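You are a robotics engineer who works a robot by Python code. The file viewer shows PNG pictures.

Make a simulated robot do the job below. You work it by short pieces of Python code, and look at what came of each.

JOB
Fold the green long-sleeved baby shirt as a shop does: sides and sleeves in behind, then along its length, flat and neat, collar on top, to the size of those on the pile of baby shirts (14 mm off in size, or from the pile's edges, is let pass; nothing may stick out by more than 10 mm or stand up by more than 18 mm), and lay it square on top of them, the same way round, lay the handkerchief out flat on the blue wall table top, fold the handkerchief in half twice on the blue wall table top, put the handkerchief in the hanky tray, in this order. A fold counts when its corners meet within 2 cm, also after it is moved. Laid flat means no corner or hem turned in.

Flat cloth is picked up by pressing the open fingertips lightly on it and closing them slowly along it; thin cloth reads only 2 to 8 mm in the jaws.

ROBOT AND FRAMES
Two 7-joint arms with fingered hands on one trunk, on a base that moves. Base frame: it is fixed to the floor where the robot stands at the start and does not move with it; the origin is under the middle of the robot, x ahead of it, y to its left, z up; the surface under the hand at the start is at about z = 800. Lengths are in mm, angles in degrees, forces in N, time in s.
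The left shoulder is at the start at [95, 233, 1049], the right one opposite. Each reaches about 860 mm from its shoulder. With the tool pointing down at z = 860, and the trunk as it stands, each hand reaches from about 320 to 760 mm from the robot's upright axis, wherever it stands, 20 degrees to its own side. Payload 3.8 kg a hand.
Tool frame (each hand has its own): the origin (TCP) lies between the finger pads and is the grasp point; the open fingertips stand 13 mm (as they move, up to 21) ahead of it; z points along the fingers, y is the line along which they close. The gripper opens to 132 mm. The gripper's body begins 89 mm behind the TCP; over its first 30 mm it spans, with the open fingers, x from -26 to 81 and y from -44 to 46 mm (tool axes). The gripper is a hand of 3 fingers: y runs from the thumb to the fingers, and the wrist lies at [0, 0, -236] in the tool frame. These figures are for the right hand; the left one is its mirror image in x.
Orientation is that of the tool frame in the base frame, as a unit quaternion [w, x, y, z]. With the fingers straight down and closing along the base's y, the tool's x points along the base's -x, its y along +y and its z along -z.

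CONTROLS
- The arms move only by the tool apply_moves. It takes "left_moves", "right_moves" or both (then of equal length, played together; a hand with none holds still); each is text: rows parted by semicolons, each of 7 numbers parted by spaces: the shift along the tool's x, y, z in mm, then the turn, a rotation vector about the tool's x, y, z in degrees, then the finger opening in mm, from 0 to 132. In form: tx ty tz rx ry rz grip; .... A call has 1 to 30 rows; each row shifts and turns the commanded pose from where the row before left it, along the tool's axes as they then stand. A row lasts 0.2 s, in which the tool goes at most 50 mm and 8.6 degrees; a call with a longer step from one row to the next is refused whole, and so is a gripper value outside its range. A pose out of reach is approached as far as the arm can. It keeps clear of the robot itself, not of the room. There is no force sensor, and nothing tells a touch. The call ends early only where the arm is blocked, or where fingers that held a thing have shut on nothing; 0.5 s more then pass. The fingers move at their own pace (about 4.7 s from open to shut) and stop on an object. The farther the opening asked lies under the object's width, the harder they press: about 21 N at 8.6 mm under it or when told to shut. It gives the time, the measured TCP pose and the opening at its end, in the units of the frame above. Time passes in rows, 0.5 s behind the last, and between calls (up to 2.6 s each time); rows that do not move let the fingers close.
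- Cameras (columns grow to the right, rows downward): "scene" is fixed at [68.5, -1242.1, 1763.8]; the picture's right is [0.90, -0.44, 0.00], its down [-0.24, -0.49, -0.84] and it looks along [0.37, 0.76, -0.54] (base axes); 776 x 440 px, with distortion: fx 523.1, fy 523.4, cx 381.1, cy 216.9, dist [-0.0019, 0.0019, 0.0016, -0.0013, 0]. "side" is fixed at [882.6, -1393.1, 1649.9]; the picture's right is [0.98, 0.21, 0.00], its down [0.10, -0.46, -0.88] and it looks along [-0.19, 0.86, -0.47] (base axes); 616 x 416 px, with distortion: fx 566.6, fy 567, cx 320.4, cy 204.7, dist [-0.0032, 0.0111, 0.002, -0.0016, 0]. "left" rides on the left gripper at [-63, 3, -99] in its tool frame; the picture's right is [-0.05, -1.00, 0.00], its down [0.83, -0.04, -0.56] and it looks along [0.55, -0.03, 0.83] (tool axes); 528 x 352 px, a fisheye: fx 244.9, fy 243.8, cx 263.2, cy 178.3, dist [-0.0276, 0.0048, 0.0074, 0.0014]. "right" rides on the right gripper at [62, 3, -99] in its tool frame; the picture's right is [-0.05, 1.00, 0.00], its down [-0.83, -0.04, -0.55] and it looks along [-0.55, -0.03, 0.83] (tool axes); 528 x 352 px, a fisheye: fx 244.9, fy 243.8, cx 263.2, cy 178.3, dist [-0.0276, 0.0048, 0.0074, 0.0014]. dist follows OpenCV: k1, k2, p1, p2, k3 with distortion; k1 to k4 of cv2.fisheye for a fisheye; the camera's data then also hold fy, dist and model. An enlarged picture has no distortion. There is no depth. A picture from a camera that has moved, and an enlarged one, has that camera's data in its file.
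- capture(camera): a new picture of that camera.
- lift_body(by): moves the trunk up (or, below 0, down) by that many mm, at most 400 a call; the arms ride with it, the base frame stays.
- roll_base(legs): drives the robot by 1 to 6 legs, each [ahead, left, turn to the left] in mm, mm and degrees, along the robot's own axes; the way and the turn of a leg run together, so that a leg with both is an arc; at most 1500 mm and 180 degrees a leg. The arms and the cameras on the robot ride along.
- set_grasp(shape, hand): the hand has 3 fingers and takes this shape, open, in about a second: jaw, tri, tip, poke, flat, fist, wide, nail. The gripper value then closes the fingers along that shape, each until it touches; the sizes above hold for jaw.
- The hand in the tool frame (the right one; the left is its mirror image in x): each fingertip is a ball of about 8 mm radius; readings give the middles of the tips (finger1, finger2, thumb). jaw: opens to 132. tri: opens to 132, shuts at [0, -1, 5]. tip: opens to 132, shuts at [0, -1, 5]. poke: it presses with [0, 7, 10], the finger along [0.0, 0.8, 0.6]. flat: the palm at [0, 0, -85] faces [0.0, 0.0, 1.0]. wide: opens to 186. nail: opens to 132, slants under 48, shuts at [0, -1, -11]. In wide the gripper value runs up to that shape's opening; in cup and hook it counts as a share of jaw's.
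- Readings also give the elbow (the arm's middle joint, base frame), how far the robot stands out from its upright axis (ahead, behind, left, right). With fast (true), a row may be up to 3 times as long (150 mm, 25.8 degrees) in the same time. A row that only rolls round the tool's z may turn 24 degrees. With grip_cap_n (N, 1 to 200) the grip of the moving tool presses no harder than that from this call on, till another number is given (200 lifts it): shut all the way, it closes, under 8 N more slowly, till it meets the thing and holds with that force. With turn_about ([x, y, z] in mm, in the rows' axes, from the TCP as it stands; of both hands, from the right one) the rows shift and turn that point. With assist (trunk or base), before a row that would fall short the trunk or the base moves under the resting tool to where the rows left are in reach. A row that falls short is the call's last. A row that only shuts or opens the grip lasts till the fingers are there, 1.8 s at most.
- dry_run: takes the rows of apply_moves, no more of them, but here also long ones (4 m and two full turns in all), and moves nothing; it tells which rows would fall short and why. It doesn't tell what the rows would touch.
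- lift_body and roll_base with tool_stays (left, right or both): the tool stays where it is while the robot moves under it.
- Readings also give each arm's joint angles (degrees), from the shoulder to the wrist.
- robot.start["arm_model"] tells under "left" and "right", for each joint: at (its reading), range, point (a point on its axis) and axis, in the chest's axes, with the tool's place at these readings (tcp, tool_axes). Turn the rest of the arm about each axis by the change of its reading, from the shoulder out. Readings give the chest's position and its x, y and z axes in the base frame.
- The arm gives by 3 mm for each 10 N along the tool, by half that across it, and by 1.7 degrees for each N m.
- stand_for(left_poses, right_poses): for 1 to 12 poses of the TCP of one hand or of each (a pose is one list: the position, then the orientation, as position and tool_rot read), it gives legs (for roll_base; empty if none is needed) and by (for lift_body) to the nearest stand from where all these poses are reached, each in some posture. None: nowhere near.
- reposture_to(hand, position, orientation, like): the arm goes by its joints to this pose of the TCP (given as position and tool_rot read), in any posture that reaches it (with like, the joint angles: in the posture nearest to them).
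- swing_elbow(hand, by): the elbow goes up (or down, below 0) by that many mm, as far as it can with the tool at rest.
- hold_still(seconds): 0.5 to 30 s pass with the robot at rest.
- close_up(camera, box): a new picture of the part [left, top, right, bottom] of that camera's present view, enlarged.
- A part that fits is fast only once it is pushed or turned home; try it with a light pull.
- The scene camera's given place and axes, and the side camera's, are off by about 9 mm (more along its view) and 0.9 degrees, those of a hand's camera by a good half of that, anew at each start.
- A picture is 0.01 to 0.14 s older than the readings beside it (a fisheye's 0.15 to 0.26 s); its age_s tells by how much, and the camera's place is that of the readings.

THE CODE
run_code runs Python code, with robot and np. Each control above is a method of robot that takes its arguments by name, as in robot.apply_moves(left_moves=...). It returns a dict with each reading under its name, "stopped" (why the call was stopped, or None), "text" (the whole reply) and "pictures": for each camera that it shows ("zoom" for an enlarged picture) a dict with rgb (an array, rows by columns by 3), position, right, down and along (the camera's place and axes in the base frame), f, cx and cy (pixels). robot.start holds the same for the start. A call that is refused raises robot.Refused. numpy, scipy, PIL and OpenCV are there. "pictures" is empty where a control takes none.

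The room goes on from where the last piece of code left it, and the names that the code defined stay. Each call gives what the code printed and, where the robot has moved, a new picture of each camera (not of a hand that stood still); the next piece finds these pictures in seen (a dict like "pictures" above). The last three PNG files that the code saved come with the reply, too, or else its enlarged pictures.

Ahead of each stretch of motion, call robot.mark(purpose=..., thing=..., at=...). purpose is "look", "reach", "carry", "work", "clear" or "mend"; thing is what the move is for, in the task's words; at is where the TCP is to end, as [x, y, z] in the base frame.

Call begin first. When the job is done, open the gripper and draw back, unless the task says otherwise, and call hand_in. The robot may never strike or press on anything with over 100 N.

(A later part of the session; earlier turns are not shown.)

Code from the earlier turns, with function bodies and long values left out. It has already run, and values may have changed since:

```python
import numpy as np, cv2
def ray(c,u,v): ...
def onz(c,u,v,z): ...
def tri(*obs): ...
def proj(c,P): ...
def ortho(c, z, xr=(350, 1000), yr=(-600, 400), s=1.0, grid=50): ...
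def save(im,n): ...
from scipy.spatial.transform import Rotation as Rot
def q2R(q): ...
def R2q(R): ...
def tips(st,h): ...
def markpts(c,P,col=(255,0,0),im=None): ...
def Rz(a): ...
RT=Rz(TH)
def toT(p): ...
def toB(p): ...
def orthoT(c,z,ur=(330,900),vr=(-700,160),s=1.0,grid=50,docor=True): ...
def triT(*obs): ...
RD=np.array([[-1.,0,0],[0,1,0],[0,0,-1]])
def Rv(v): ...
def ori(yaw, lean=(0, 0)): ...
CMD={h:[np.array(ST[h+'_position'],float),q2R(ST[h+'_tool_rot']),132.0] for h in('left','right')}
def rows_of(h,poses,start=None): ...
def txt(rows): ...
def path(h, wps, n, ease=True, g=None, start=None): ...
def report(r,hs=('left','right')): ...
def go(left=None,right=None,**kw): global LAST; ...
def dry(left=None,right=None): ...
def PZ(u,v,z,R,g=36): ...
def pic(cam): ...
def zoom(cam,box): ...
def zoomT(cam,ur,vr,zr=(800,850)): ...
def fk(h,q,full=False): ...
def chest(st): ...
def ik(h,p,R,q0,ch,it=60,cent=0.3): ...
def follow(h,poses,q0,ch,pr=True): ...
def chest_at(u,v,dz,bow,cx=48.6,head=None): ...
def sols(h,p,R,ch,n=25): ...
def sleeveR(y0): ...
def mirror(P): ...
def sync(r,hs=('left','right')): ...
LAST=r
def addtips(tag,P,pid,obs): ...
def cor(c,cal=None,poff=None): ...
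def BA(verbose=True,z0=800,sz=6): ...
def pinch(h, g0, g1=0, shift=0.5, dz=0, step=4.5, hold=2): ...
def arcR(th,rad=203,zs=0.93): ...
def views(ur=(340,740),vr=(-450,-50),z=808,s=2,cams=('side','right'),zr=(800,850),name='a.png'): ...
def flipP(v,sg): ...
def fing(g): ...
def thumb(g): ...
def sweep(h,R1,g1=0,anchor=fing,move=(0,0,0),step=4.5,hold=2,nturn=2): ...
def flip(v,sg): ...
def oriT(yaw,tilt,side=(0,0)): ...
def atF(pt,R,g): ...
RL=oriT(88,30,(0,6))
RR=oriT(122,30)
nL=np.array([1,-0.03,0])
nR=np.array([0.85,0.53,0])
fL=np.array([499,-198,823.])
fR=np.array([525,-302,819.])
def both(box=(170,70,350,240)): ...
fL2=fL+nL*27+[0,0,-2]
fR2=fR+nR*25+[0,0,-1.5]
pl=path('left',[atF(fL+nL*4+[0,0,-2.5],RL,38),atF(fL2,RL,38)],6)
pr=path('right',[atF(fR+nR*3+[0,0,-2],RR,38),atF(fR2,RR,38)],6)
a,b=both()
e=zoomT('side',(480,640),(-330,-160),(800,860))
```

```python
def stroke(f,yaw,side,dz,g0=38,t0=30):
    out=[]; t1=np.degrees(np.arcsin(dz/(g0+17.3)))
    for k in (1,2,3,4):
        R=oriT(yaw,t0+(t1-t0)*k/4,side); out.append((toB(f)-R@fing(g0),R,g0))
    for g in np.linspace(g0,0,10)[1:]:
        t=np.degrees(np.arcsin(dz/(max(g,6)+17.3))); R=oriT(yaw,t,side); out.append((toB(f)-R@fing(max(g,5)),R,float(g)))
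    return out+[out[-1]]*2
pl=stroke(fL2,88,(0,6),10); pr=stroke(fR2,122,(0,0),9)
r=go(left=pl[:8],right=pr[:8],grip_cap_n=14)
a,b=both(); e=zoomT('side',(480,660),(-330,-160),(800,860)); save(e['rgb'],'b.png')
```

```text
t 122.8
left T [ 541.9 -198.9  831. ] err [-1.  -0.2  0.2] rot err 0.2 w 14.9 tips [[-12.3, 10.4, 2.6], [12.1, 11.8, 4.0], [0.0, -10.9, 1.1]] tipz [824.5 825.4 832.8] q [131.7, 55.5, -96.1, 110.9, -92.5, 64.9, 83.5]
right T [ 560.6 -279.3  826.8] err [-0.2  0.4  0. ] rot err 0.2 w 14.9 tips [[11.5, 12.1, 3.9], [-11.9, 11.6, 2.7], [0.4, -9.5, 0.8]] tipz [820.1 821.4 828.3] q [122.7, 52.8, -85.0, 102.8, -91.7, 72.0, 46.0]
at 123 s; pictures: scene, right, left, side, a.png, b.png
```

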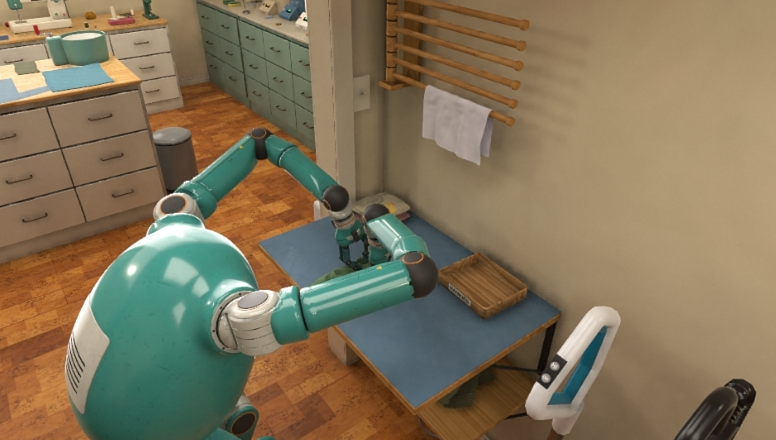

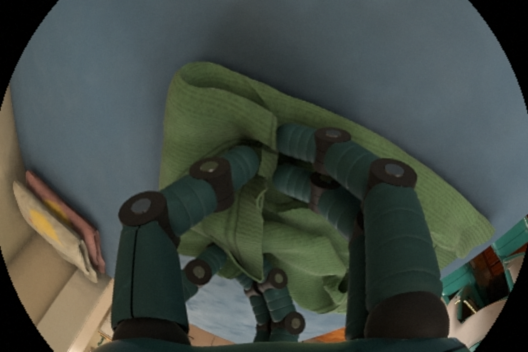

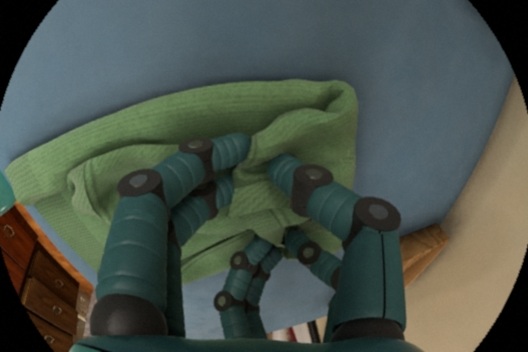

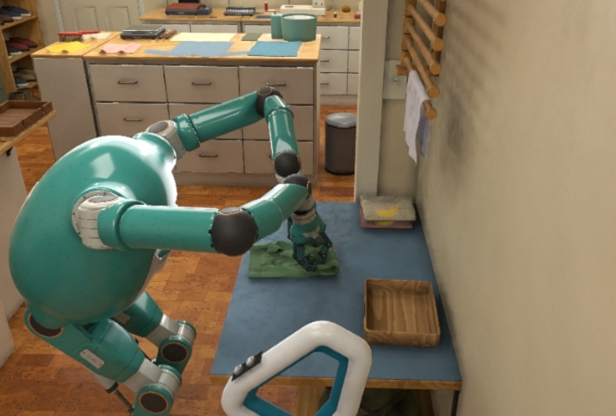

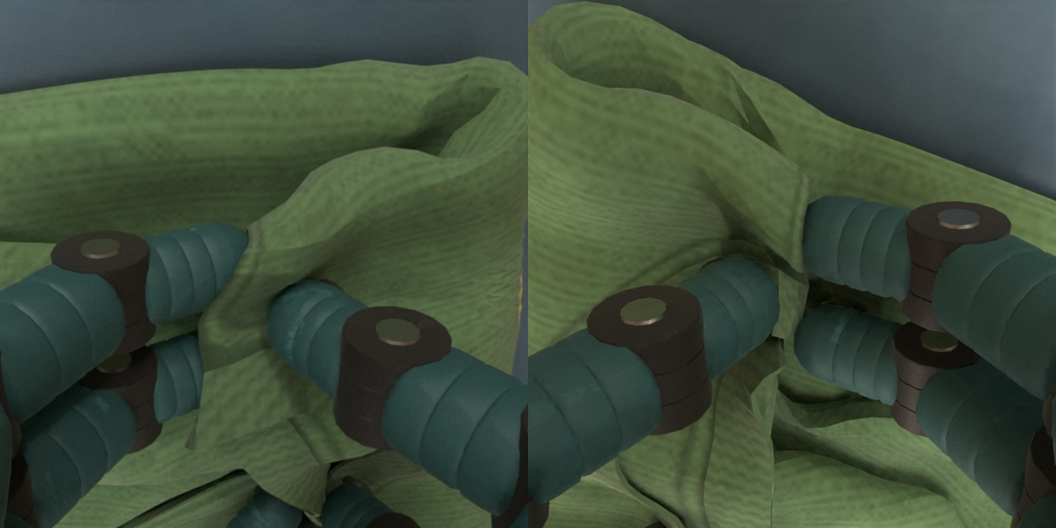

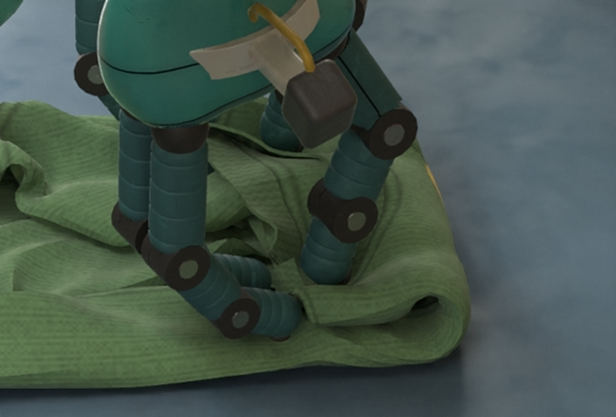

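```python
print(LAST['text'][-600:])
pl=[(CMD['left'][0],CMD['left'][1],g) for g in (10,0,0,0)]; pr=[(CMD['right'][0],CMD['right'][1],g) for g in (10,0,0,0)]
r=go(left=pl,right=pr,grip_cap_n=12)
a,b=both(); e=zoomT('side',(480,660),(-330,-160),(800,860)); save(e['rgb'],'b.png')
```

```text
_width: 14.9
right_shape: jaw
right_fingertips: [[11.5, 12.1, 3.9], [-11.9, 11.6, 2.7], [0.4, -9.5, 0.8]]
right_joint angles: [122.7, 52.8, -85.0, 102.8, -91.7, 72.0, 46.0]
right_elbow: [514.0, -502.0, 1095.1]
left joints allow a turn about the tool's z of: [250.0, -90.0]
right joints allow a turn about the tool's z of: [120.0, -210.0]
trunk travel left (down, up): [-338.0, 144.0]
robot x, y, heading: [66.8, -234.4, 10.6]
stands out: [590.0, 280.0, 420.0, 410.0]
chest position: [110.5, -225.2, 1036.4]
chest axes: [[0.8511, 0.1559, -0.5014], [-0.1802, 0.9836, -0.0001], [0.4932, 0.0904, 0.8652]]
t 127.1
left T [ 541.9 -198.9  831. ] err [-1.  -0.2  0.2] rot err 0.2 w 6.0 tips [[-12.0, 6.8, 3.4], [12.3, 8.0, 3.3], [-0.8, -6.5, 1.5]] tipz [824.7 827.  831.2] q [131.6, 55.5, -96.1, 110.8, -92.5, 64.9, 83.4]
right T [ 560.4 -279.4  827. ] err [-0.4  0.3  0.2] rot err 0.1 w 8.9 tips [[12.0, 8.6, 4.3], [-11.8, 7.7, 3.6], [-0.8, -9.1, 1.8]] tipz [820.8 821.7 827.4] q [122.7, 52.8, -85.0, 102.8, -91.6, 72.0, 46.0]
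at 128 s; pictures: scene, right, left, side, a.png, b.png
```

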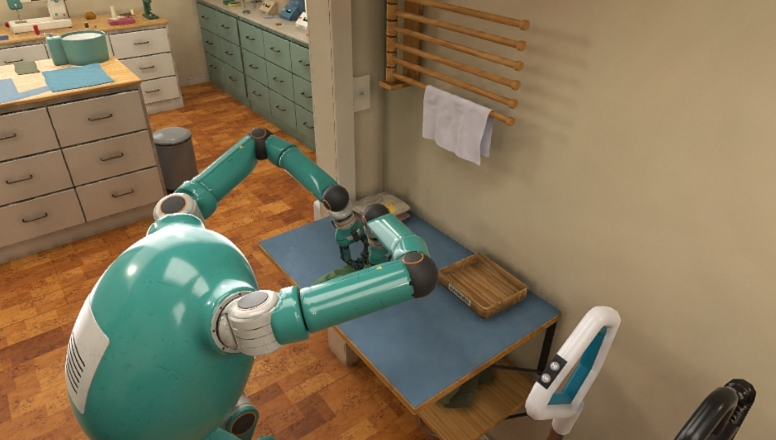

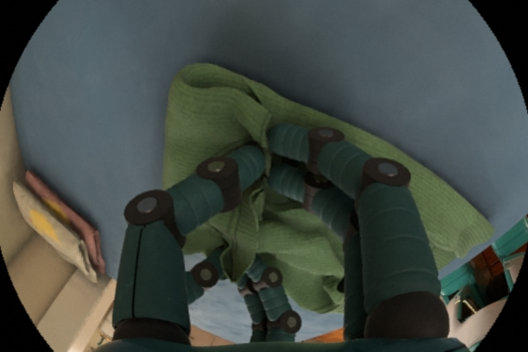

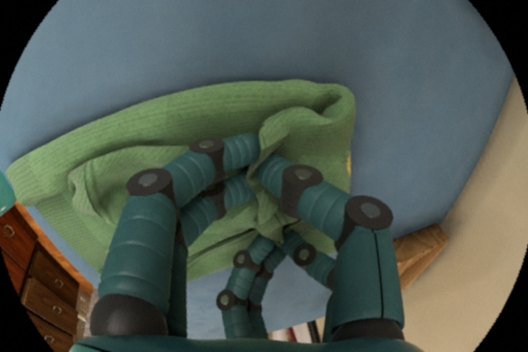

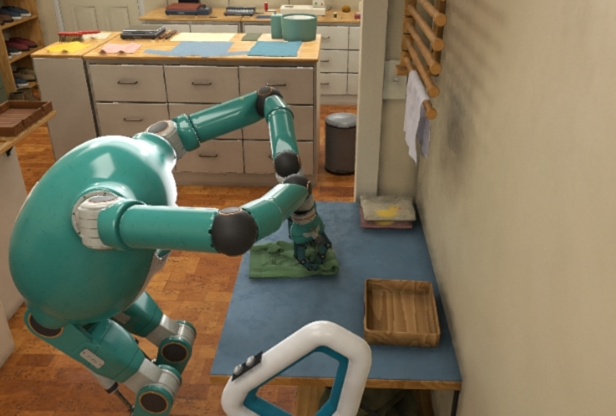

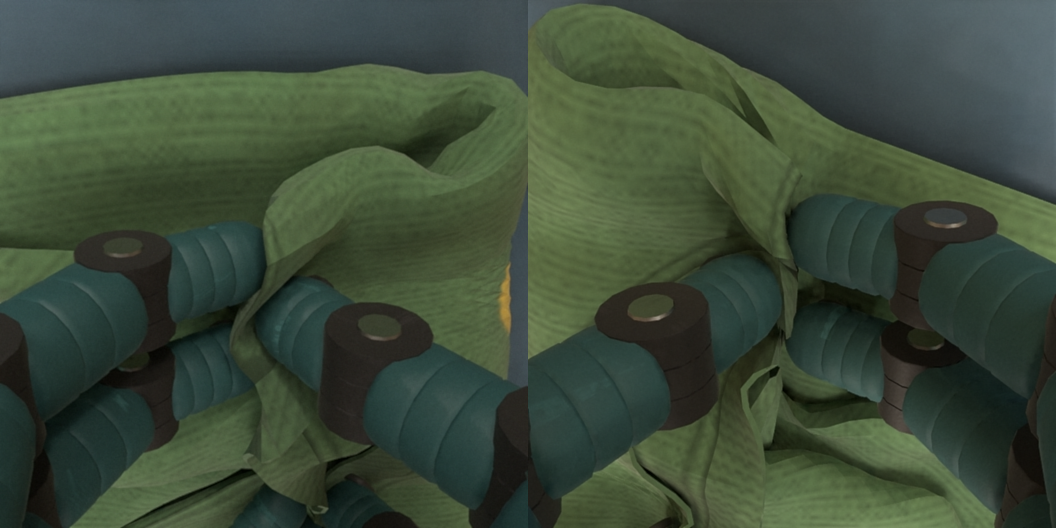

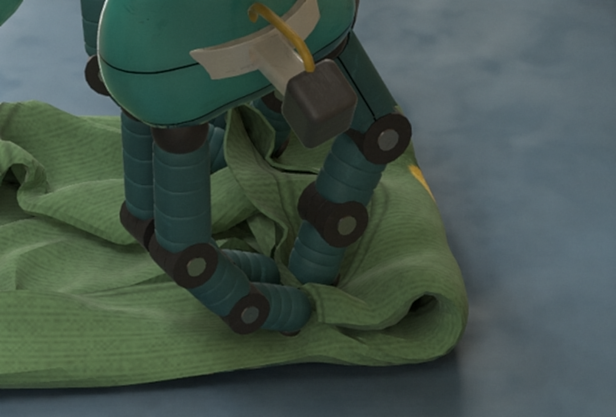

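```python
robot.mark(purpose='work',thing='green baby shirt, lengthwise fold',at=[float(x) for x in toB([415,-238,835])])
pl=path('left',[([535,-196,850],oriT(86,18,(0,6))),([505,-188,872],oriT(82,16,(0,6))),([470,-185,872],oriT(80,16,(0,6)))],12)
pr=path('right',[([550,-282,848],oriT(118,16)),([510,-290,872],oriT(108,16,(0,-3))),([470,-291,872],oriT(102,16,(0,-4)))],12)
r=go(left=pl,right=pr)
e=zoomT('side',(360,640),(-340,-150),(800,880))
cs=views(cams=('left','right'),ur=(340,640),vr=(-360,-120),s=2.5,z=810)
save(e['rgb'],'c.png')
```

```text
t 130.4
left T [ 469.7 -185.   872.4] err [-0.3 -0.   0.4] rot err 0.2 w 2.9 tips [[-12.6, 8.1, 4.3], [11.5, 6.5, 4.4], [-0.7, -5.9, 1.9]] tipz [864.7 867.5 872.3] q [137.5, 63.4, -94.2, 127.8, -91.3, 66.4, 85.3]
right T [ 469.7 -291.2  872.1] err [-0.3 -0.2  0.1] rot err 0.2 w 6.7 tips [[12.0, 8.6, 4.3], [-11.8, 7.7, 3.6], [-0.3, -7.8, 2.4]] tipz [864.7 867.3 872.1] q [128.1, 60.1, -82.3, 125.8, -93.2, 76.0, 83.6]
at 131 s; pictures: scene, right, left, side, a.png, c.png
```

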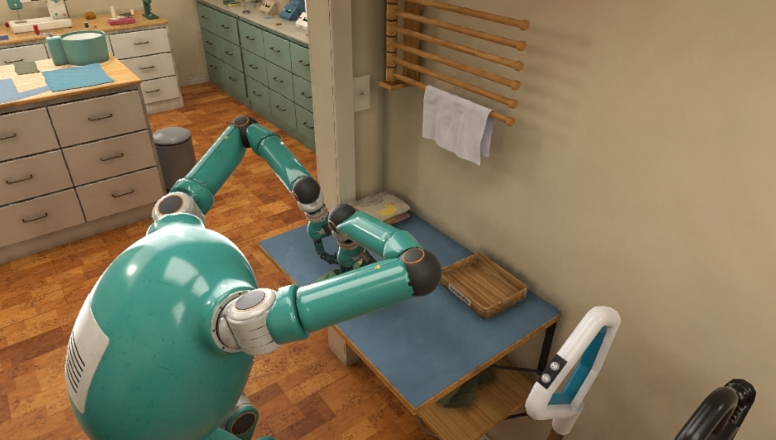

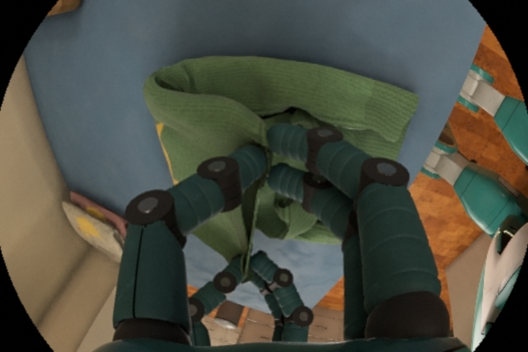

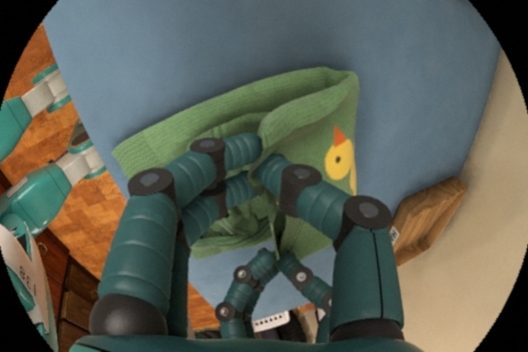

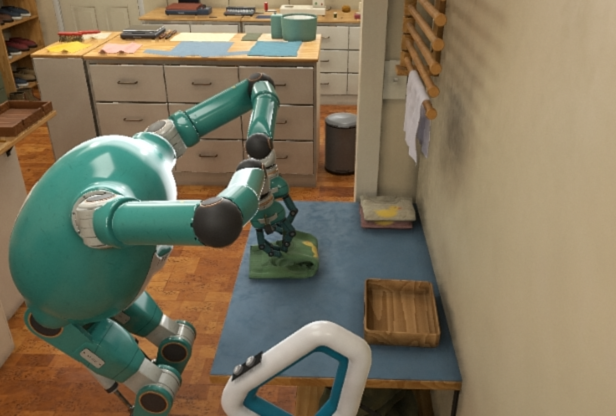

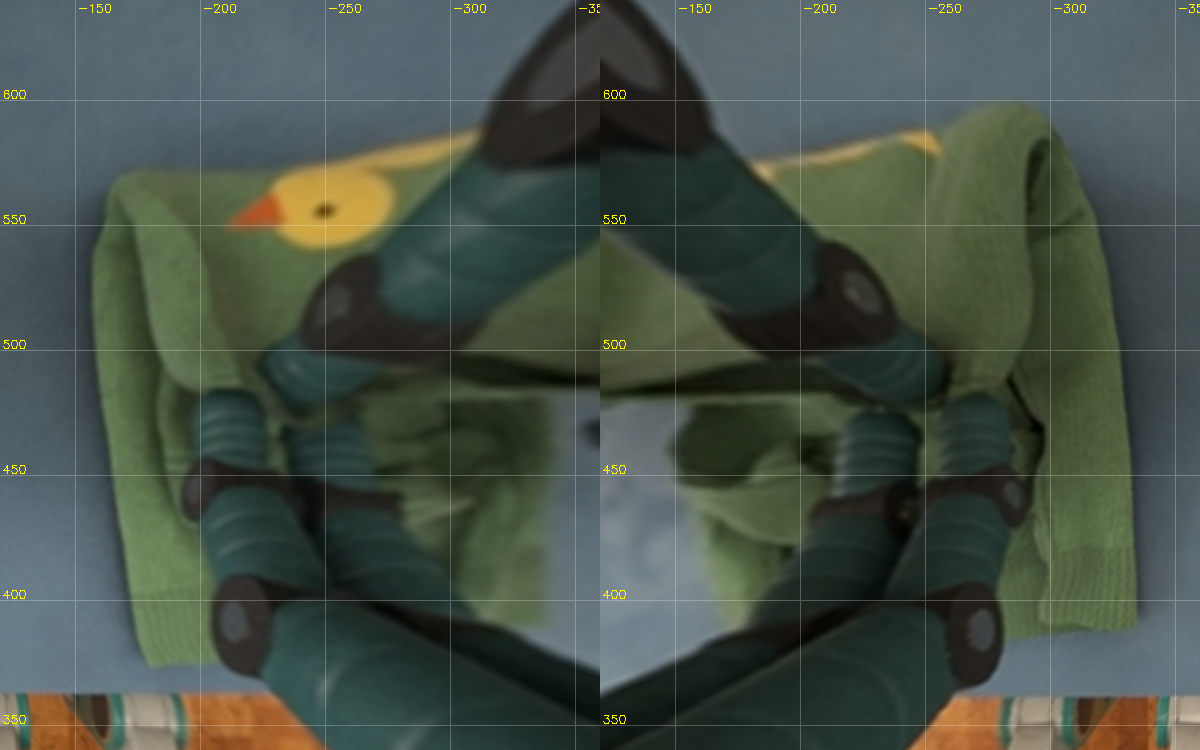

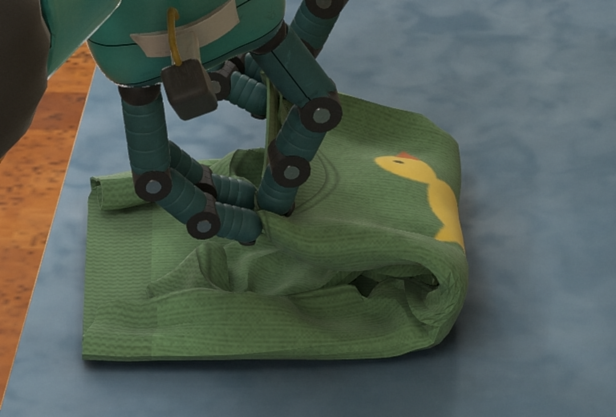

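```python
pl=path('left',[([430,-194,868],oriT(84,14,(0,6))),([408,-198,848],oriT(86,12,(0,6)))],9)
pr=path('right',[([438,-301,866],oriT(105,14,(0,-4))),([418,-305,844],oriT(107,12,(0,-4)))],9)
r=go(left=pl,right=pr)
e=zoomT('side',(350,600),(-340,-150),(800,880))
cs=views(cams=('left','right'),ur=(340,600),vr=(-360,-120),s=2.5,z=815)
save(e['rgb'],'c.png')
```

```text
t 135.2
left T [ 407.2 -197.6  848.3] err [-0.8  0.4  0.3] rot err 0.2 w 2.9 tips [[-12.3, 6.3, 3.8], [11.5, 6.5, 4.4], [-0.7, -5.9, 1.9]] tipz [842.  843.8 847.7] q [137.5, 58.4, -94.4, 134.9, -91.8, 67.4, 102.8]
right T [ 417.6 -304.9  844. ] err [-0.4  0.1  0. ] rot err 0.4 w 6.7 tips [[12.0, 8.6, 4.3], [-11.8, 7.7, 3.6], [-0.3, -7.8, 2.4]] tipz [837.  839.5 843.5] q [126.0, 62.3, -83.9, 134.9, -94.1, 74.0, 85.2]
at 135 s; pictures: scene, right, left, side, a.png, c.png
```

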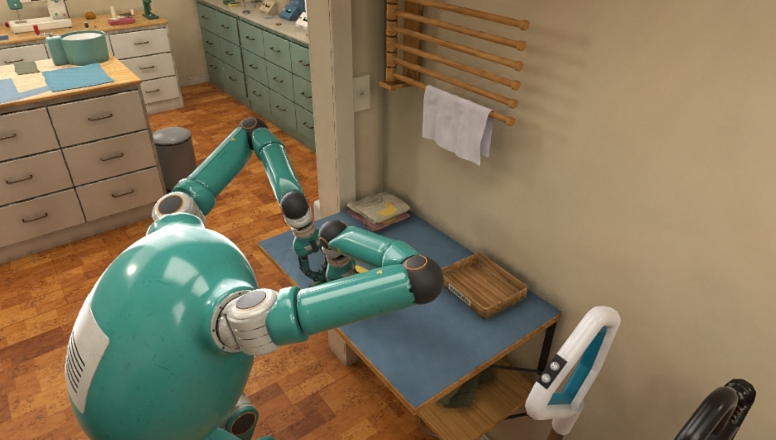

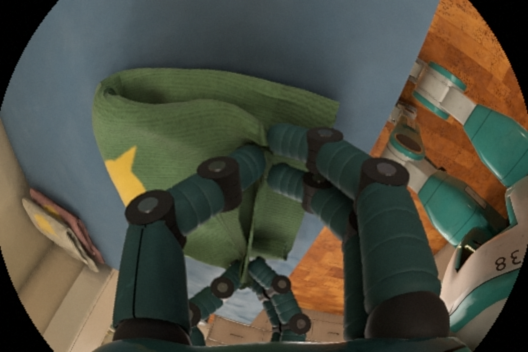

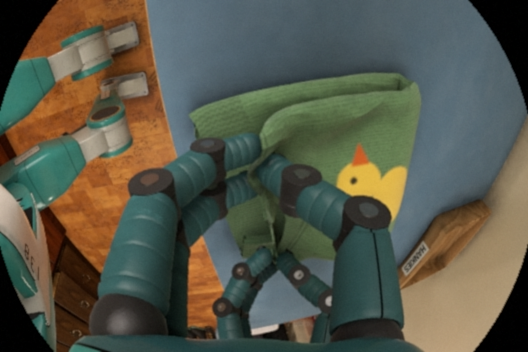

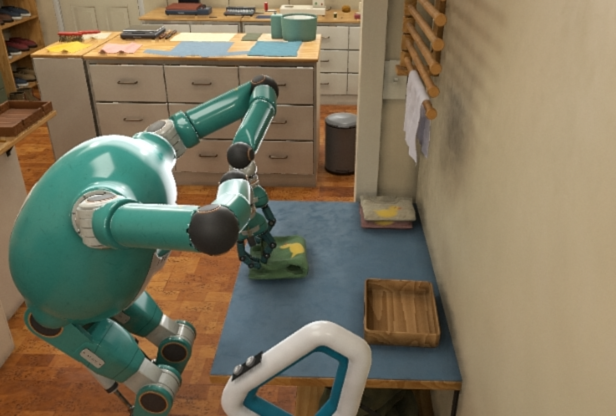

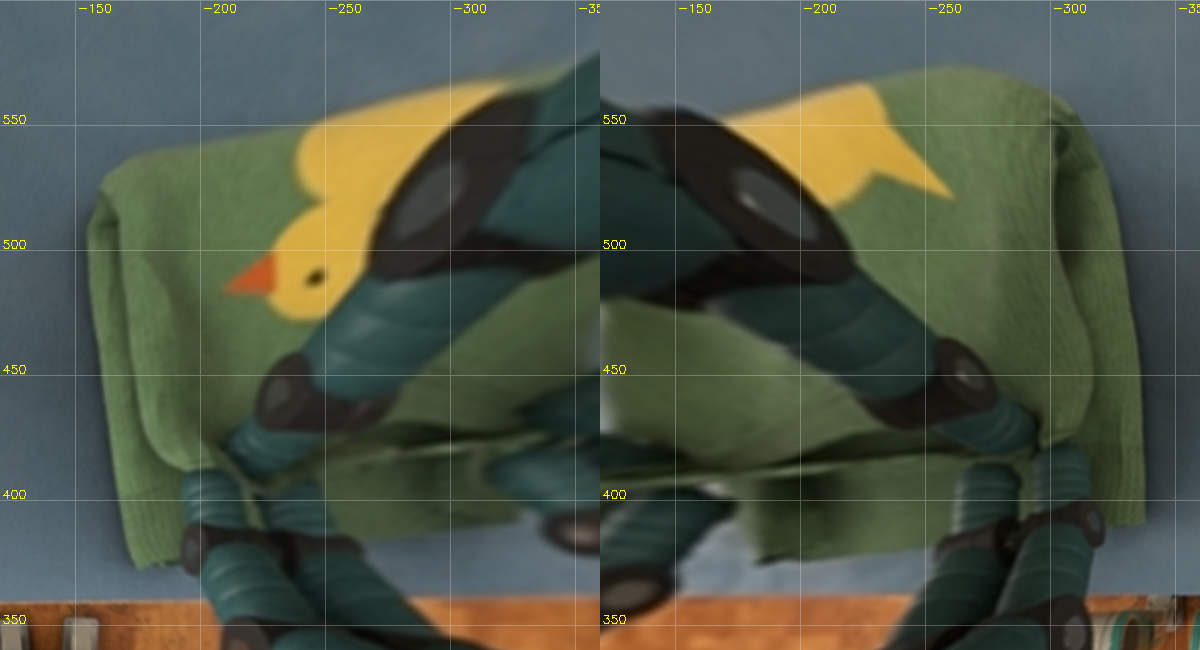

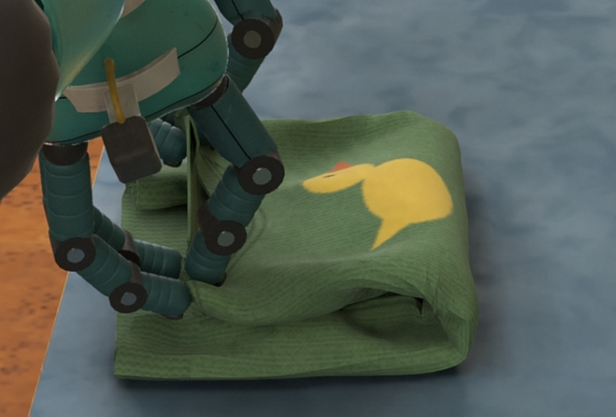

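```python
def onv(c,u,v,V):
    o,d=ray(cor(c),u,v); o=toT(o); d=toT(d); return o+d*(V-o[1])/d[1]
print('hem R',onv(e,114,377,-336),'nose R',onv(e,475,315,-310),'nose mid',onv(e,466,200,-240),'nose L',onv(e,452,140,-175),'hem L',onv(e,124,190,-175))
a=zoom('left',[300,60,440,240]); b=zoom('right',[80,60,220,240]); save(np.hstack([a['rgb'],b['rgb']]),'a.png')
Lp=pic('left'); Rp=pic('right')
print('beak',triT((Lp,360,145),(e,345,162)),'eye',triT((Lp,353,181),(e,327,176)),'tail',triT((Rp,134,147),(e,373,251)))
```

```text
hem R [ 391.3 -336.   808.7] nose R [ 542.4 -310.   826.9] nose mid [ 534.9 -240.   840.2] nose L [ 525.  -175.   831.4] hem L [ 372.4 -175.   800.2]
beak (array([ 476.5, -199.6,  832.4]), [1.6, 1.6]) eye (array([ 471.4, -223. ,  839.9]), [0.7, 0.7]) tail (array([ 497.7, -286.9,  843.6]), [0.6, 0.6])
at 138 s; pictures: a.png
```

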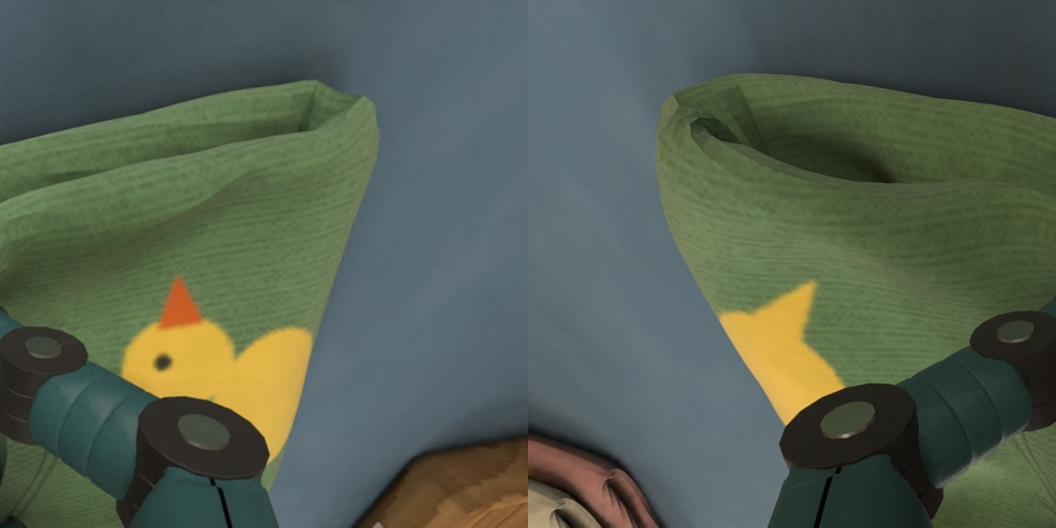

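```python
def release(h,anchor=thumb,g1=34,move=(0,0,0),R1=None,n=6,start=None):
    p,R0,g0=CMD[h] if start is None else start; a=p+R0@anchor(4); out=[]
    w=Rot.from_matrix(R0.T@(R0 if R1 is None else R1)).as_rotvec()
    for k in range(1,n+1):
        g=4+(g1-4)*k/n; R=R0@Rot.from_rotvec(w*k/n).as_matrix(); out.append((a+toB(move)*k/n-R@anchor(g),R,g))
    return out
pl=path('left',[([406,-198,840],oriT(86,12,(0,6)))],3); pl+=release('left',start=pl[-1],R1=oriT(86,2,(0,6)),move=(0,0,-4))
pr=path('right',[([416,-305,835],oriT(107,12,(0,-4)))],3); pr+=release('right',start=pr[-1],R1=oriT(107,2,(0,-4)),move=(0,0,-4))
r=go(left=pl,right=pr)
robot.mark(purpose='clear',thing='green baby shirt',at=[float(x) for x in toB([430,-250,920])])
l=toT(CMD['left'][0]); q=toT(CMD['right'][0])
r=go(left=path('left',[(l+[0,0,30],oriT(86,2,(0,6))),([440,-150,915],oriT(86,0,(0,8)))],8),right=path('right',[(q+[0,0,30],oriT(107,2,(0,-4))),([470,-360,915],oriT(135,0,(0,-6)))],8))
e=zoomT('side',(350,600),(-340,-150),(800,880))
cs=views(cams=('left','right'),ur=(340,600),vr=(-360,-120),s=2.5,z=820)
save(e['rgb'],'c.png'); save(np.hstack([cs['left']['rgb'],cs['right']['rgb']]),'b.png')
```

```text
t 143.2
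left T [ 391.1 -197.2  837.8] err [-0.4 -0.3  0.4] rot err 0.3 w 33.4 tips [[-12.0, 25.2, 6.1], [12.7, 24.2, 4.4], [-0.2, -25.5, 3.6]] tipz [829.4 833.7 835.3] q [134.3, 58.1, -93.1, 130.3, -81.5, 67.2, 94.7]
right T [ 401.5 -308.8  832.1] err [-0.6  0.5 -0.1] rot err 0.2 w 34.1 tips [[12.3, 26.0, 5.5], [-12.3, 25.4, 5.8], [0.1, -26.0, 3.7]] tipz [824.4 825.8 829.8] q [124.3, 60.4, -83.6, 129.6, -84.2, 75.7, 78.9]
t 145.2
left T [ 439.9 -149.4  914.9] err [-0.1  0.6 -0.1] rot err 0.4 w 33.6 tips [[-12.0, 25.2, 6.1], [12.7, 24.2, 4.4], [-0.2, -25.5, 3.6]] tipz [907.1 912.2 911.4] q [137.0, 69.7, -87.6, 120.8, -66.8, 76.2, 74.1]
right T [ 470.6 -360.   914.6] err [ 0.6  0.  -0.4] rot err 0.2 w 34.3 tips [[12.3, 26.0, 5.5], [-12.3, 25.4, 5.8], [0.1, -26.0, 3.7]] tipz [906.3 907.9 912.8] q [126.0, 69.4, -75.6, 115.0, -71.3, 86.0, 29.0]
at 145 s; pictures: scene, right, left, side, a.png, c.png, b.png
```

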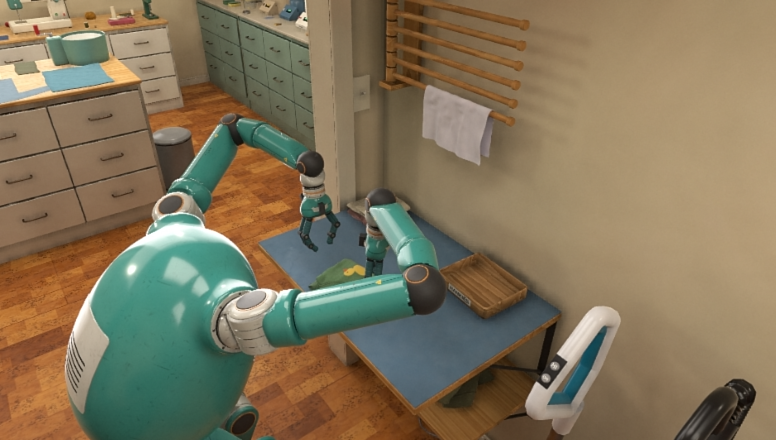

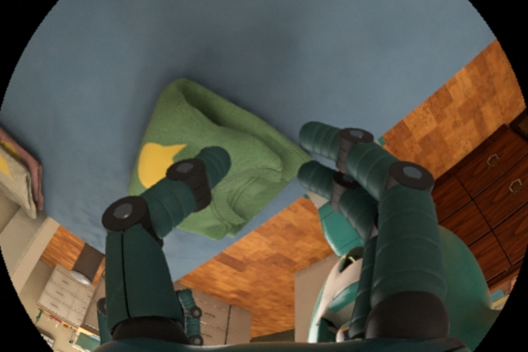

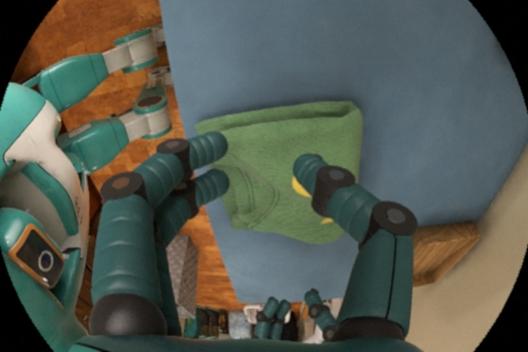

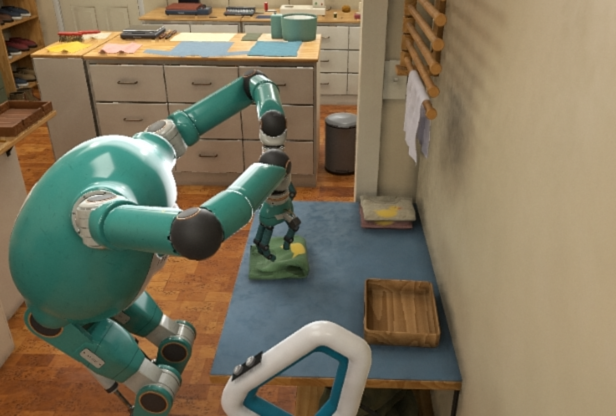

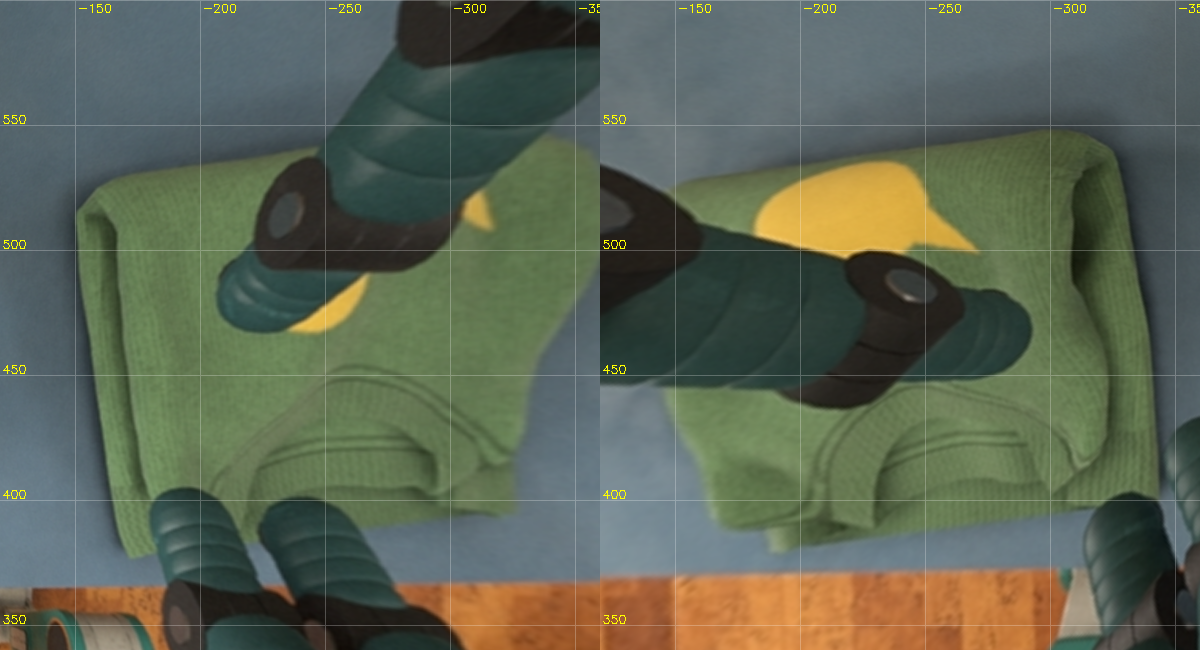

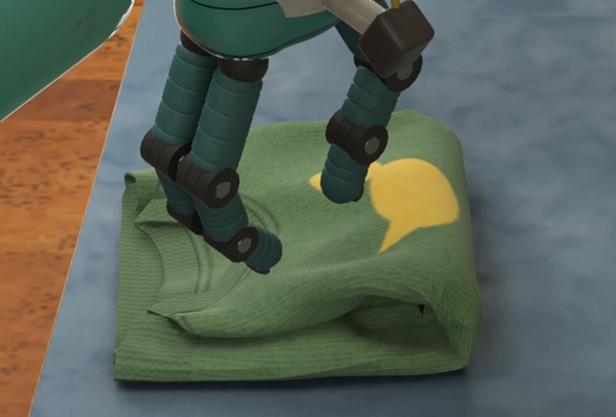

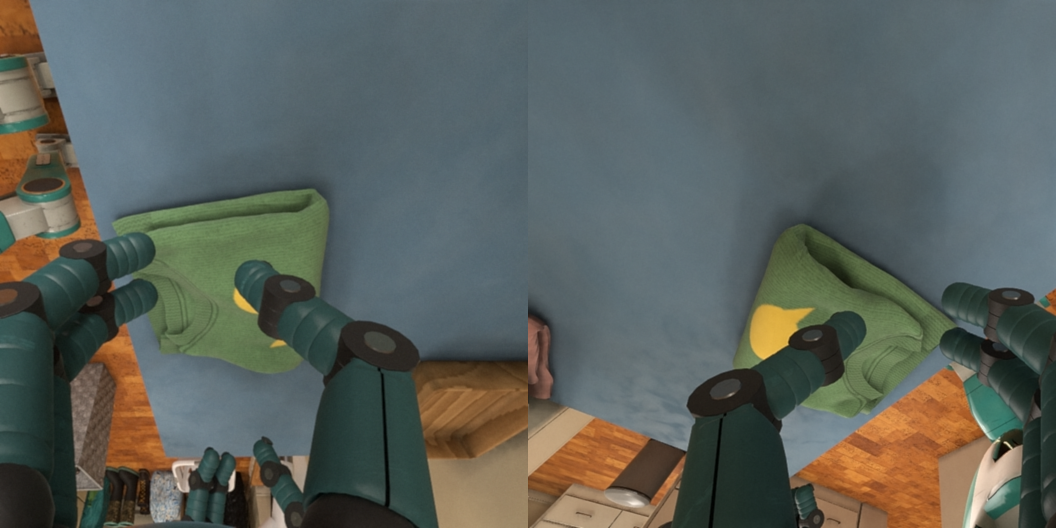

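```python
def orthoP(c,z,ctr,ang,half=110,s=3,grid=20):
    c=dict(cor(c)); Rp=RT@Rz(np.radians(ang)); o=toB([ctr[0],ctr[1],0])
    c['position']=(np.array(c['position'])-o)@Rp
    for k in['right','down','along']: c[k]=np.array(c[k])@Rp
    return ortho(c,z,(-half,half),(-half,half),s,grid)
a=zoom('left',[180,85,380,260]); b=zoom('right',[110,65,330,255]); e=zoomT('side',(370,570),(-340,-150),(800,860))
save(np.hstack([orthoP(a,810,(460,-248),6),orthoP(b,810,(460,-248),6)]),'a.png'); save(np.hstack([a['rgb'],b['rgb']]),'b.png'); save(e['rgb'],'c.png')
```

```text
at 145 s; pictures: a.png, b.png, c.png
```

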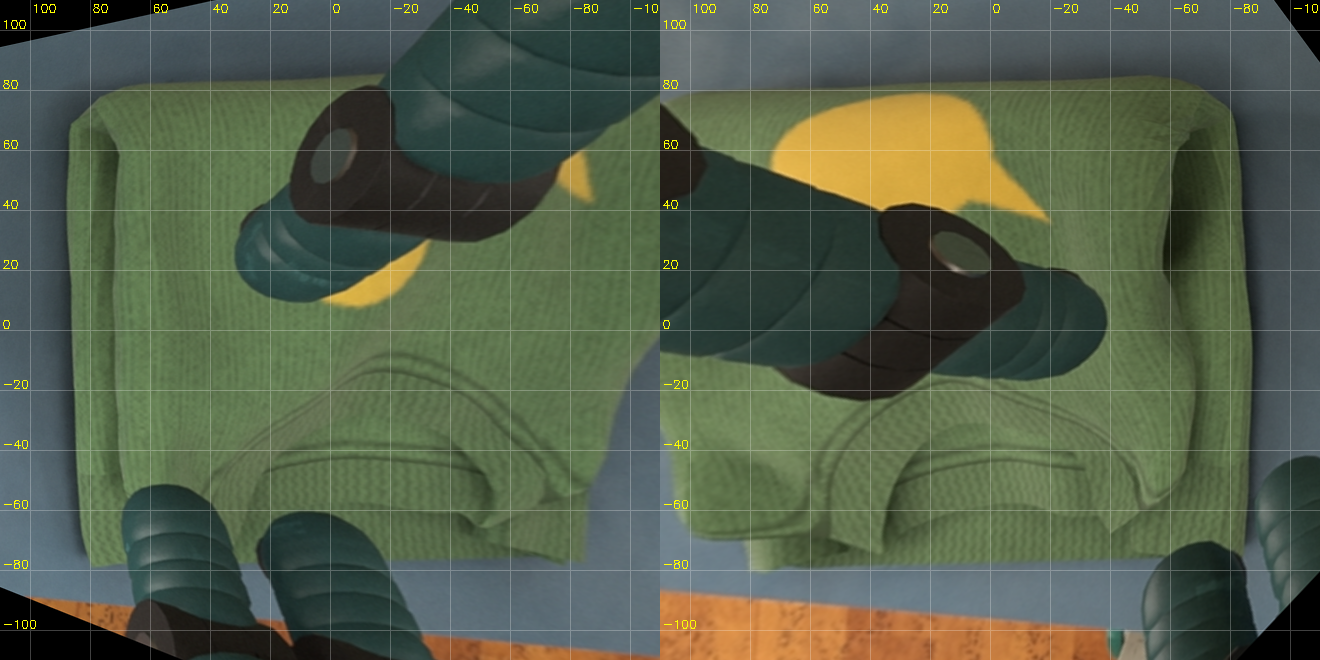

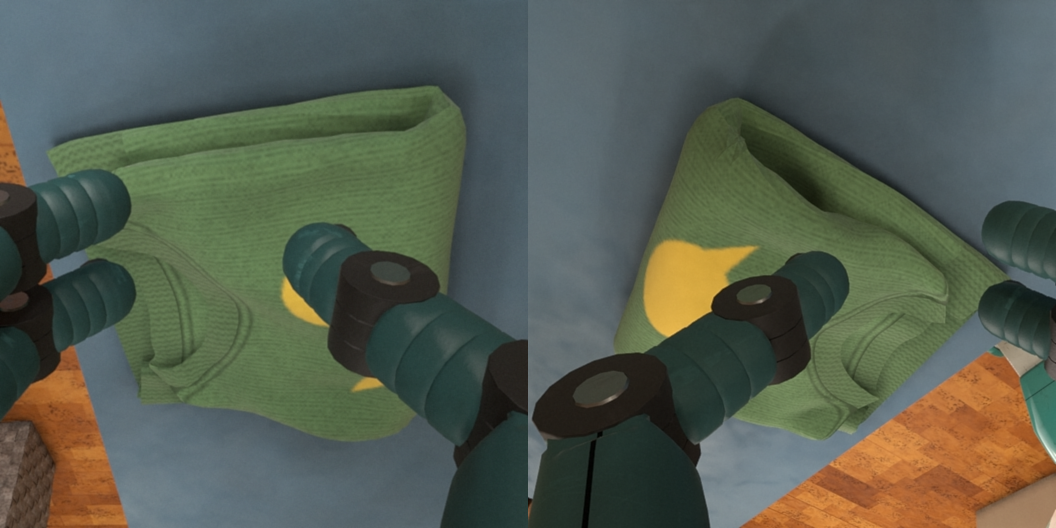

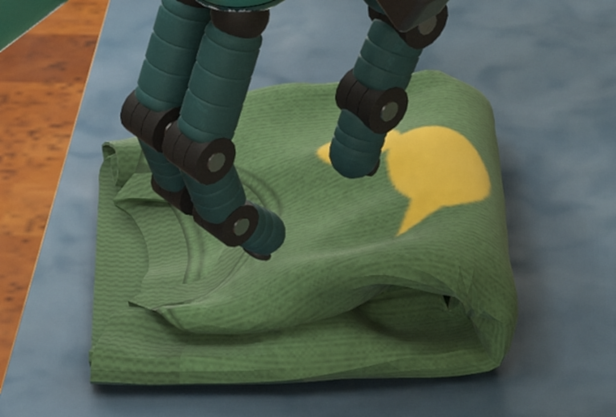

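```python
def oriC(T,beta): return RT@Rv([0,-T,0])@Rv([beta,0,0])@Rz(np.radians(90))@RD
R=oriC(70,13); print(toT(-R[:,2]*236),toT(R[:,1]))
def plan(v,beta):
    return [PZ(300,v,850,oriC(45,beta)),PZ(320,v,825,oriC(70,beta)),PZ(352,v,815,oriC(70,beta)),PZ(400,v,930,oriC(70,beta)),PZ(450,v,1010,oriC(70,beta))]
def plan2(v,beta):
    return [PZ(650,v,1010,oriC(70,beta)),PZ(810,v,1000,oriC(70,beta)),PZ(760,v,930,oriC(70,beta)),PZ(715,v,868,oriC(70,beta)),PZ(660,v,868,oriC(70,beta))]
for ub,vb in[(-130,-60),(-180,-60)]:
    ch=chest_at(ub,vb,0,30); ch2=chest_at(ub+200,vb,0,30); print('base',ub,vb)
    w,q=follow('left',plan(32,13),LAST['left_joint angles'],ch); follow('left',plan2(60,13),q,ch2)
    w,q=follow('right',[PZ(495,-244,830,ori(186)),PZ(407,-45,830,ori(90))]+plan(-68,27),LAST['right_joint angles'],ch); follow('right',plan2(-40,27),q,ch2)
# door frame: vertical edges seen from scene, side and the first left view
sc=zoom('scene',[295,100,400,230]); sd=zoom('side',[340,100,430,230])
```

```text
[-216.1  -53.1   78.6] [-0.3  0.  -0.9]
base -130 -60
[300.  32. 850.] [142.0, 40.0, -106.0, 141.0, -116.0, 97.0, 138.0] err 0.0 margin 3 elbow [ 263.   197.6 1173.3]
[320.  32. 825.] [139.0, 19.0, -125.0, 138.0, -132.0, 114.0, 166.0] err 0.0 margin 1 elbow [ 268.1   90.  1127.5]
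[352.  32. 815.] [136.0, 24.0, -126.0, 133.0, -139.0, 111.0, 158.0] err 0.0 margin 4 elbow [ 277.2  119.5 1116.6]
[400.  32. 930.] [146.0, 42.0, -114.0, 134.0, -136.0, 104.0, 136.0] err 0.0 margin 10 elbow [ 252.8  202.4 1195. ]
[ 450.   32. 1010.] [147.0, 51.0, -103.0, 126.0, -134.0, 99.0, 116.0] err 0.0 margin 16 elbow [ 236.1  253.4 1207.3]
[ 650.   60. 1010.] [145.0, 57.0, -102.0, 130.0, -137.0, 98.0, 114.0] err 0.0 margin 14 elbow [ 429.5  284.9 1198.8]
[ 810.   60. 1000.] [138.0, 51.0, -104.0, 96.0, -143.0, 76.0, 100.0] err 0.0 margin 21 elbow [ 456.1  259.3 1161.2]
[760.  60. 930.] [135.0, 50.0, -109.0, 107.0, -149.0, 83.0, 113.0] err 0.0 margin 15 elbow [ 461.6  260.2 1145. ]
[715.  60. 868.] [133.0, 46.0, -116.0, 114.0, -153.0, 89.0, 125.0] err 0.0 margin 11 elbow [ 471.2  244.1 1126.8]
[660.  60. 868.] [135.0, 45.0, -118.0, 125.0, -151.0, 97.0, 132.0] err 0.0 margin 13 elbow [ 470.   235.7 1137.5]
[ 495. -244.  830.] [120.0, 56.0, -86.0, 74.0, -79.0, 85.0, -53.0] err 0.0 margin 30 elbow [ 258.3 -425.6 1087.9]
[407. -45. 830.] [129.0, 37.0, -90.0, 82.0, -76.0, 81.0, 71.0] err 0.0 margin 34 elbow [ 282.8 -313.9 1108.2]
[300. -68. 850.] [108.0, 60.0, -82.0, 144.0, -151.0, 77.0, 112.0] err 45.8 margin 0 elbow [ 245.1 -458.3 1036.5]
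[320. -68. 825.] [150.0, 14.0, -147.0, 144.0, -164.0, 99.0, 172.0] err 95.6 margin 0 elbow [ 243.7 -183.5 1173.3]
[352. -68. 815.] [149.0, 17.0, -147.0, 140.0, -164.0, 93.0, 172.0] err 98.9 margin 0 elbow [ 249.1 -197.6 1172.5]
[400. -68. 930.] [106.0, 62.0, -78.0, 140.0, -164.0, 73.0, 100.0] err 38.5 margin 0 elbow [ 237.6 -470.4 1036.5]
[ 450.  -68. 1010.] [109.0, 64.0, -64.0, 131.0, -152.0, 67.0, 87.0] err 0.0 margin 12 elbow [ 235.2 -473.1 1059.3]
[ 650.  -40. 1010.] [111.0, 58.0, -64.0, 128.0, -153.0, 70.0, 87.0] err 0.0 margin 11 elbow [ 452.  -445.2 1054.5]
[ 810.  -40. 1000.] [111.0, 50.0, -66.0, 93.0, -147.0, 45.0, 71.0] err 0.0 margin 17 elbow [ 468.9 -408.  1040.5]
[760. -40. 930.] [94.0, 48.0, -57.0, 105.0, -161.0, 52.0, 72.0] err 0.0 margin 3 elbow [ 452.5 -422.3  959.4]
[715. -40. 868.] [74.0, 38.0, -43.0, 112.0, -164.0, 58.0, 60.0] err 48.8 margin 0 elbow [ 405.7 -410.5  851.1]
[660. -40. 868.] [70.0, 39.0, -44.0, 124.0, -164.0, 66.0, 62.0] err 77.0 margin 0 elbow [ 390.6 -419.6  837.6]
base -180 -60
[300.  32. 850.] [138.0, 45.0, -105.0, 134.0, -121.0, 94.0, 127.0] err 0.0 margin 10 elbow [ 214.4  227.8 1159.4]
[320.  32. 825.] [136.0, 27.0, -124.0, 132.0, -141.0, 109.0, 153.0] err 0.0 margin 6 elbow [ 228.   137.9 1124.5]
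[352.  32. 815.] [134.0, 30.0, -124.0, 127.0, -146.0, 105.0, 148.0] err 0.0 margin 10 elbow [ 232.2  158.1 1112.9]
[400.  32. 930.] [142.0, 45.0, -112.0, 126.0, -141.0, 98.0, 128.0] err 0.0 margin 17 elbow [ 207.7  224.6 1177.5]
[ 450.   32. 1010.] [144.0, 52.0, -102.0, 117.0, -138.0, 93.0, 110.0] err 0.0 margin 22 elbow [ 193.4  256.7 1191.7]
[ 650.   60. 1010.] [142.0, 57.0, -101.0, 120.0, -140.0, 92.0, 108.0] err 0.0 margin 23 elbow [ 386.5  286.4 1184.1]
[ 810.   60. 1000.] [136.0, 46.0, -105.0, 82.0, -141.0, 67.0, 96.0] err 0.0 margin 23 elbow [ 415.7  236.  1151.2]
[760.  60. 930.] [134.0, 47.0, -110.0, 95.0, -148.0, 75.0, 109.0] err 0.0 margin 16 elbow [ 418.   246.3 1136.4]
[715.  60. 868.] [131.0, 45.0, -115.0, 104.0, -153.0, 81.0, 121.0] err 0.0 margin 11 elbow [ 424.1  240.1 1118.4]
[660.  60. 868.] [133.0, 46.0, -117.0, 115.0, -153.0, 90.0, 126.0] err 0.0 margin 11 elbow [ 420.9  243.5 1128.2]
[ 495. -244.  830.] [121.0, 47.0, -86.0, 53.0, -79.0, 87.0, -64.0] err 0.0 margin 28 elbow [ 227.1 -376.4 1077.6]
[407. -45. 830.] [128.0, 32.0, -91.0, 67.0, -75.0, 82.0, 60.0] err 0.0 margin 33 elbow [ 235.  -287.6 1099. ]
[300. -68. 850.] [106.0, 62.0, -79.0, 140.0, -148.0, 68.0, 105.0] err 0.0 margin 4 elbow [ 188.  -469.9 1035.6]
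[320. -68. 825.] [80.0, 55.0, -74.0, 143.0, -164.0, 78.0, 92.0] err 177.0 margin 0 elbow [ 153.2 -476.1  910.3]
[352. -68. 815.] [46.0, 29.0, -33.0, 133.0, -164.0, 64.0, 44.0] err 121.9 margin 0 elbow [  26.1 -407.8  746.1]
[400. -68. 930.] [74.0, 43.0, -37.0, 130.0, -164.0, 72.0, 59.0] err 11.1 margin 0 elbow [ 151.9 -436.1  864.3]
[ 450.  -68. 1010.] [93.0, 52.0, -42.0, 120.0, -151.0, 68.0, 65.0] err 0.0 margin 13 elbow [ 193.4 -445.7  968.5]
[ 650.  -40. 1010.] [101.0, 52.0, -53.0, 118.0, -152.0, 66.0, 73.0] err 0.0 margin 12 elbow [ 406.5 -432.5 1004.3]
[ 810.  -40. 1000.] [110.0, 44.0, -62.0, 78.0, -142.0, 39.0, 59.0] err 0.0 margin 22 elbow [ 428.  -379.2 1029.8]
[760. -40. 930.] [96.0, 44.0, -55.0, 92.0, -157.0, 45.0, 64.0] err 0.0 margin 7 elbow [ 410.5 -401.4  958.1]
[715. -40. 868.] [77.0, 35.0, -40.0, 100.0, -164.0, 51.0, 54.0] err 22.8 margin 0 elbow [ 367.  -392.2  856.5]
[660. -40. 868.] [70.0, 34.0, -38.0, 113.0, -164.0, 59.0, 54.0] err 50.0 margin 0 elbow [ 343.1 -398.4  828.7]
at 145 s; pictures: 335_zoom.png, 336_zoom.png
```

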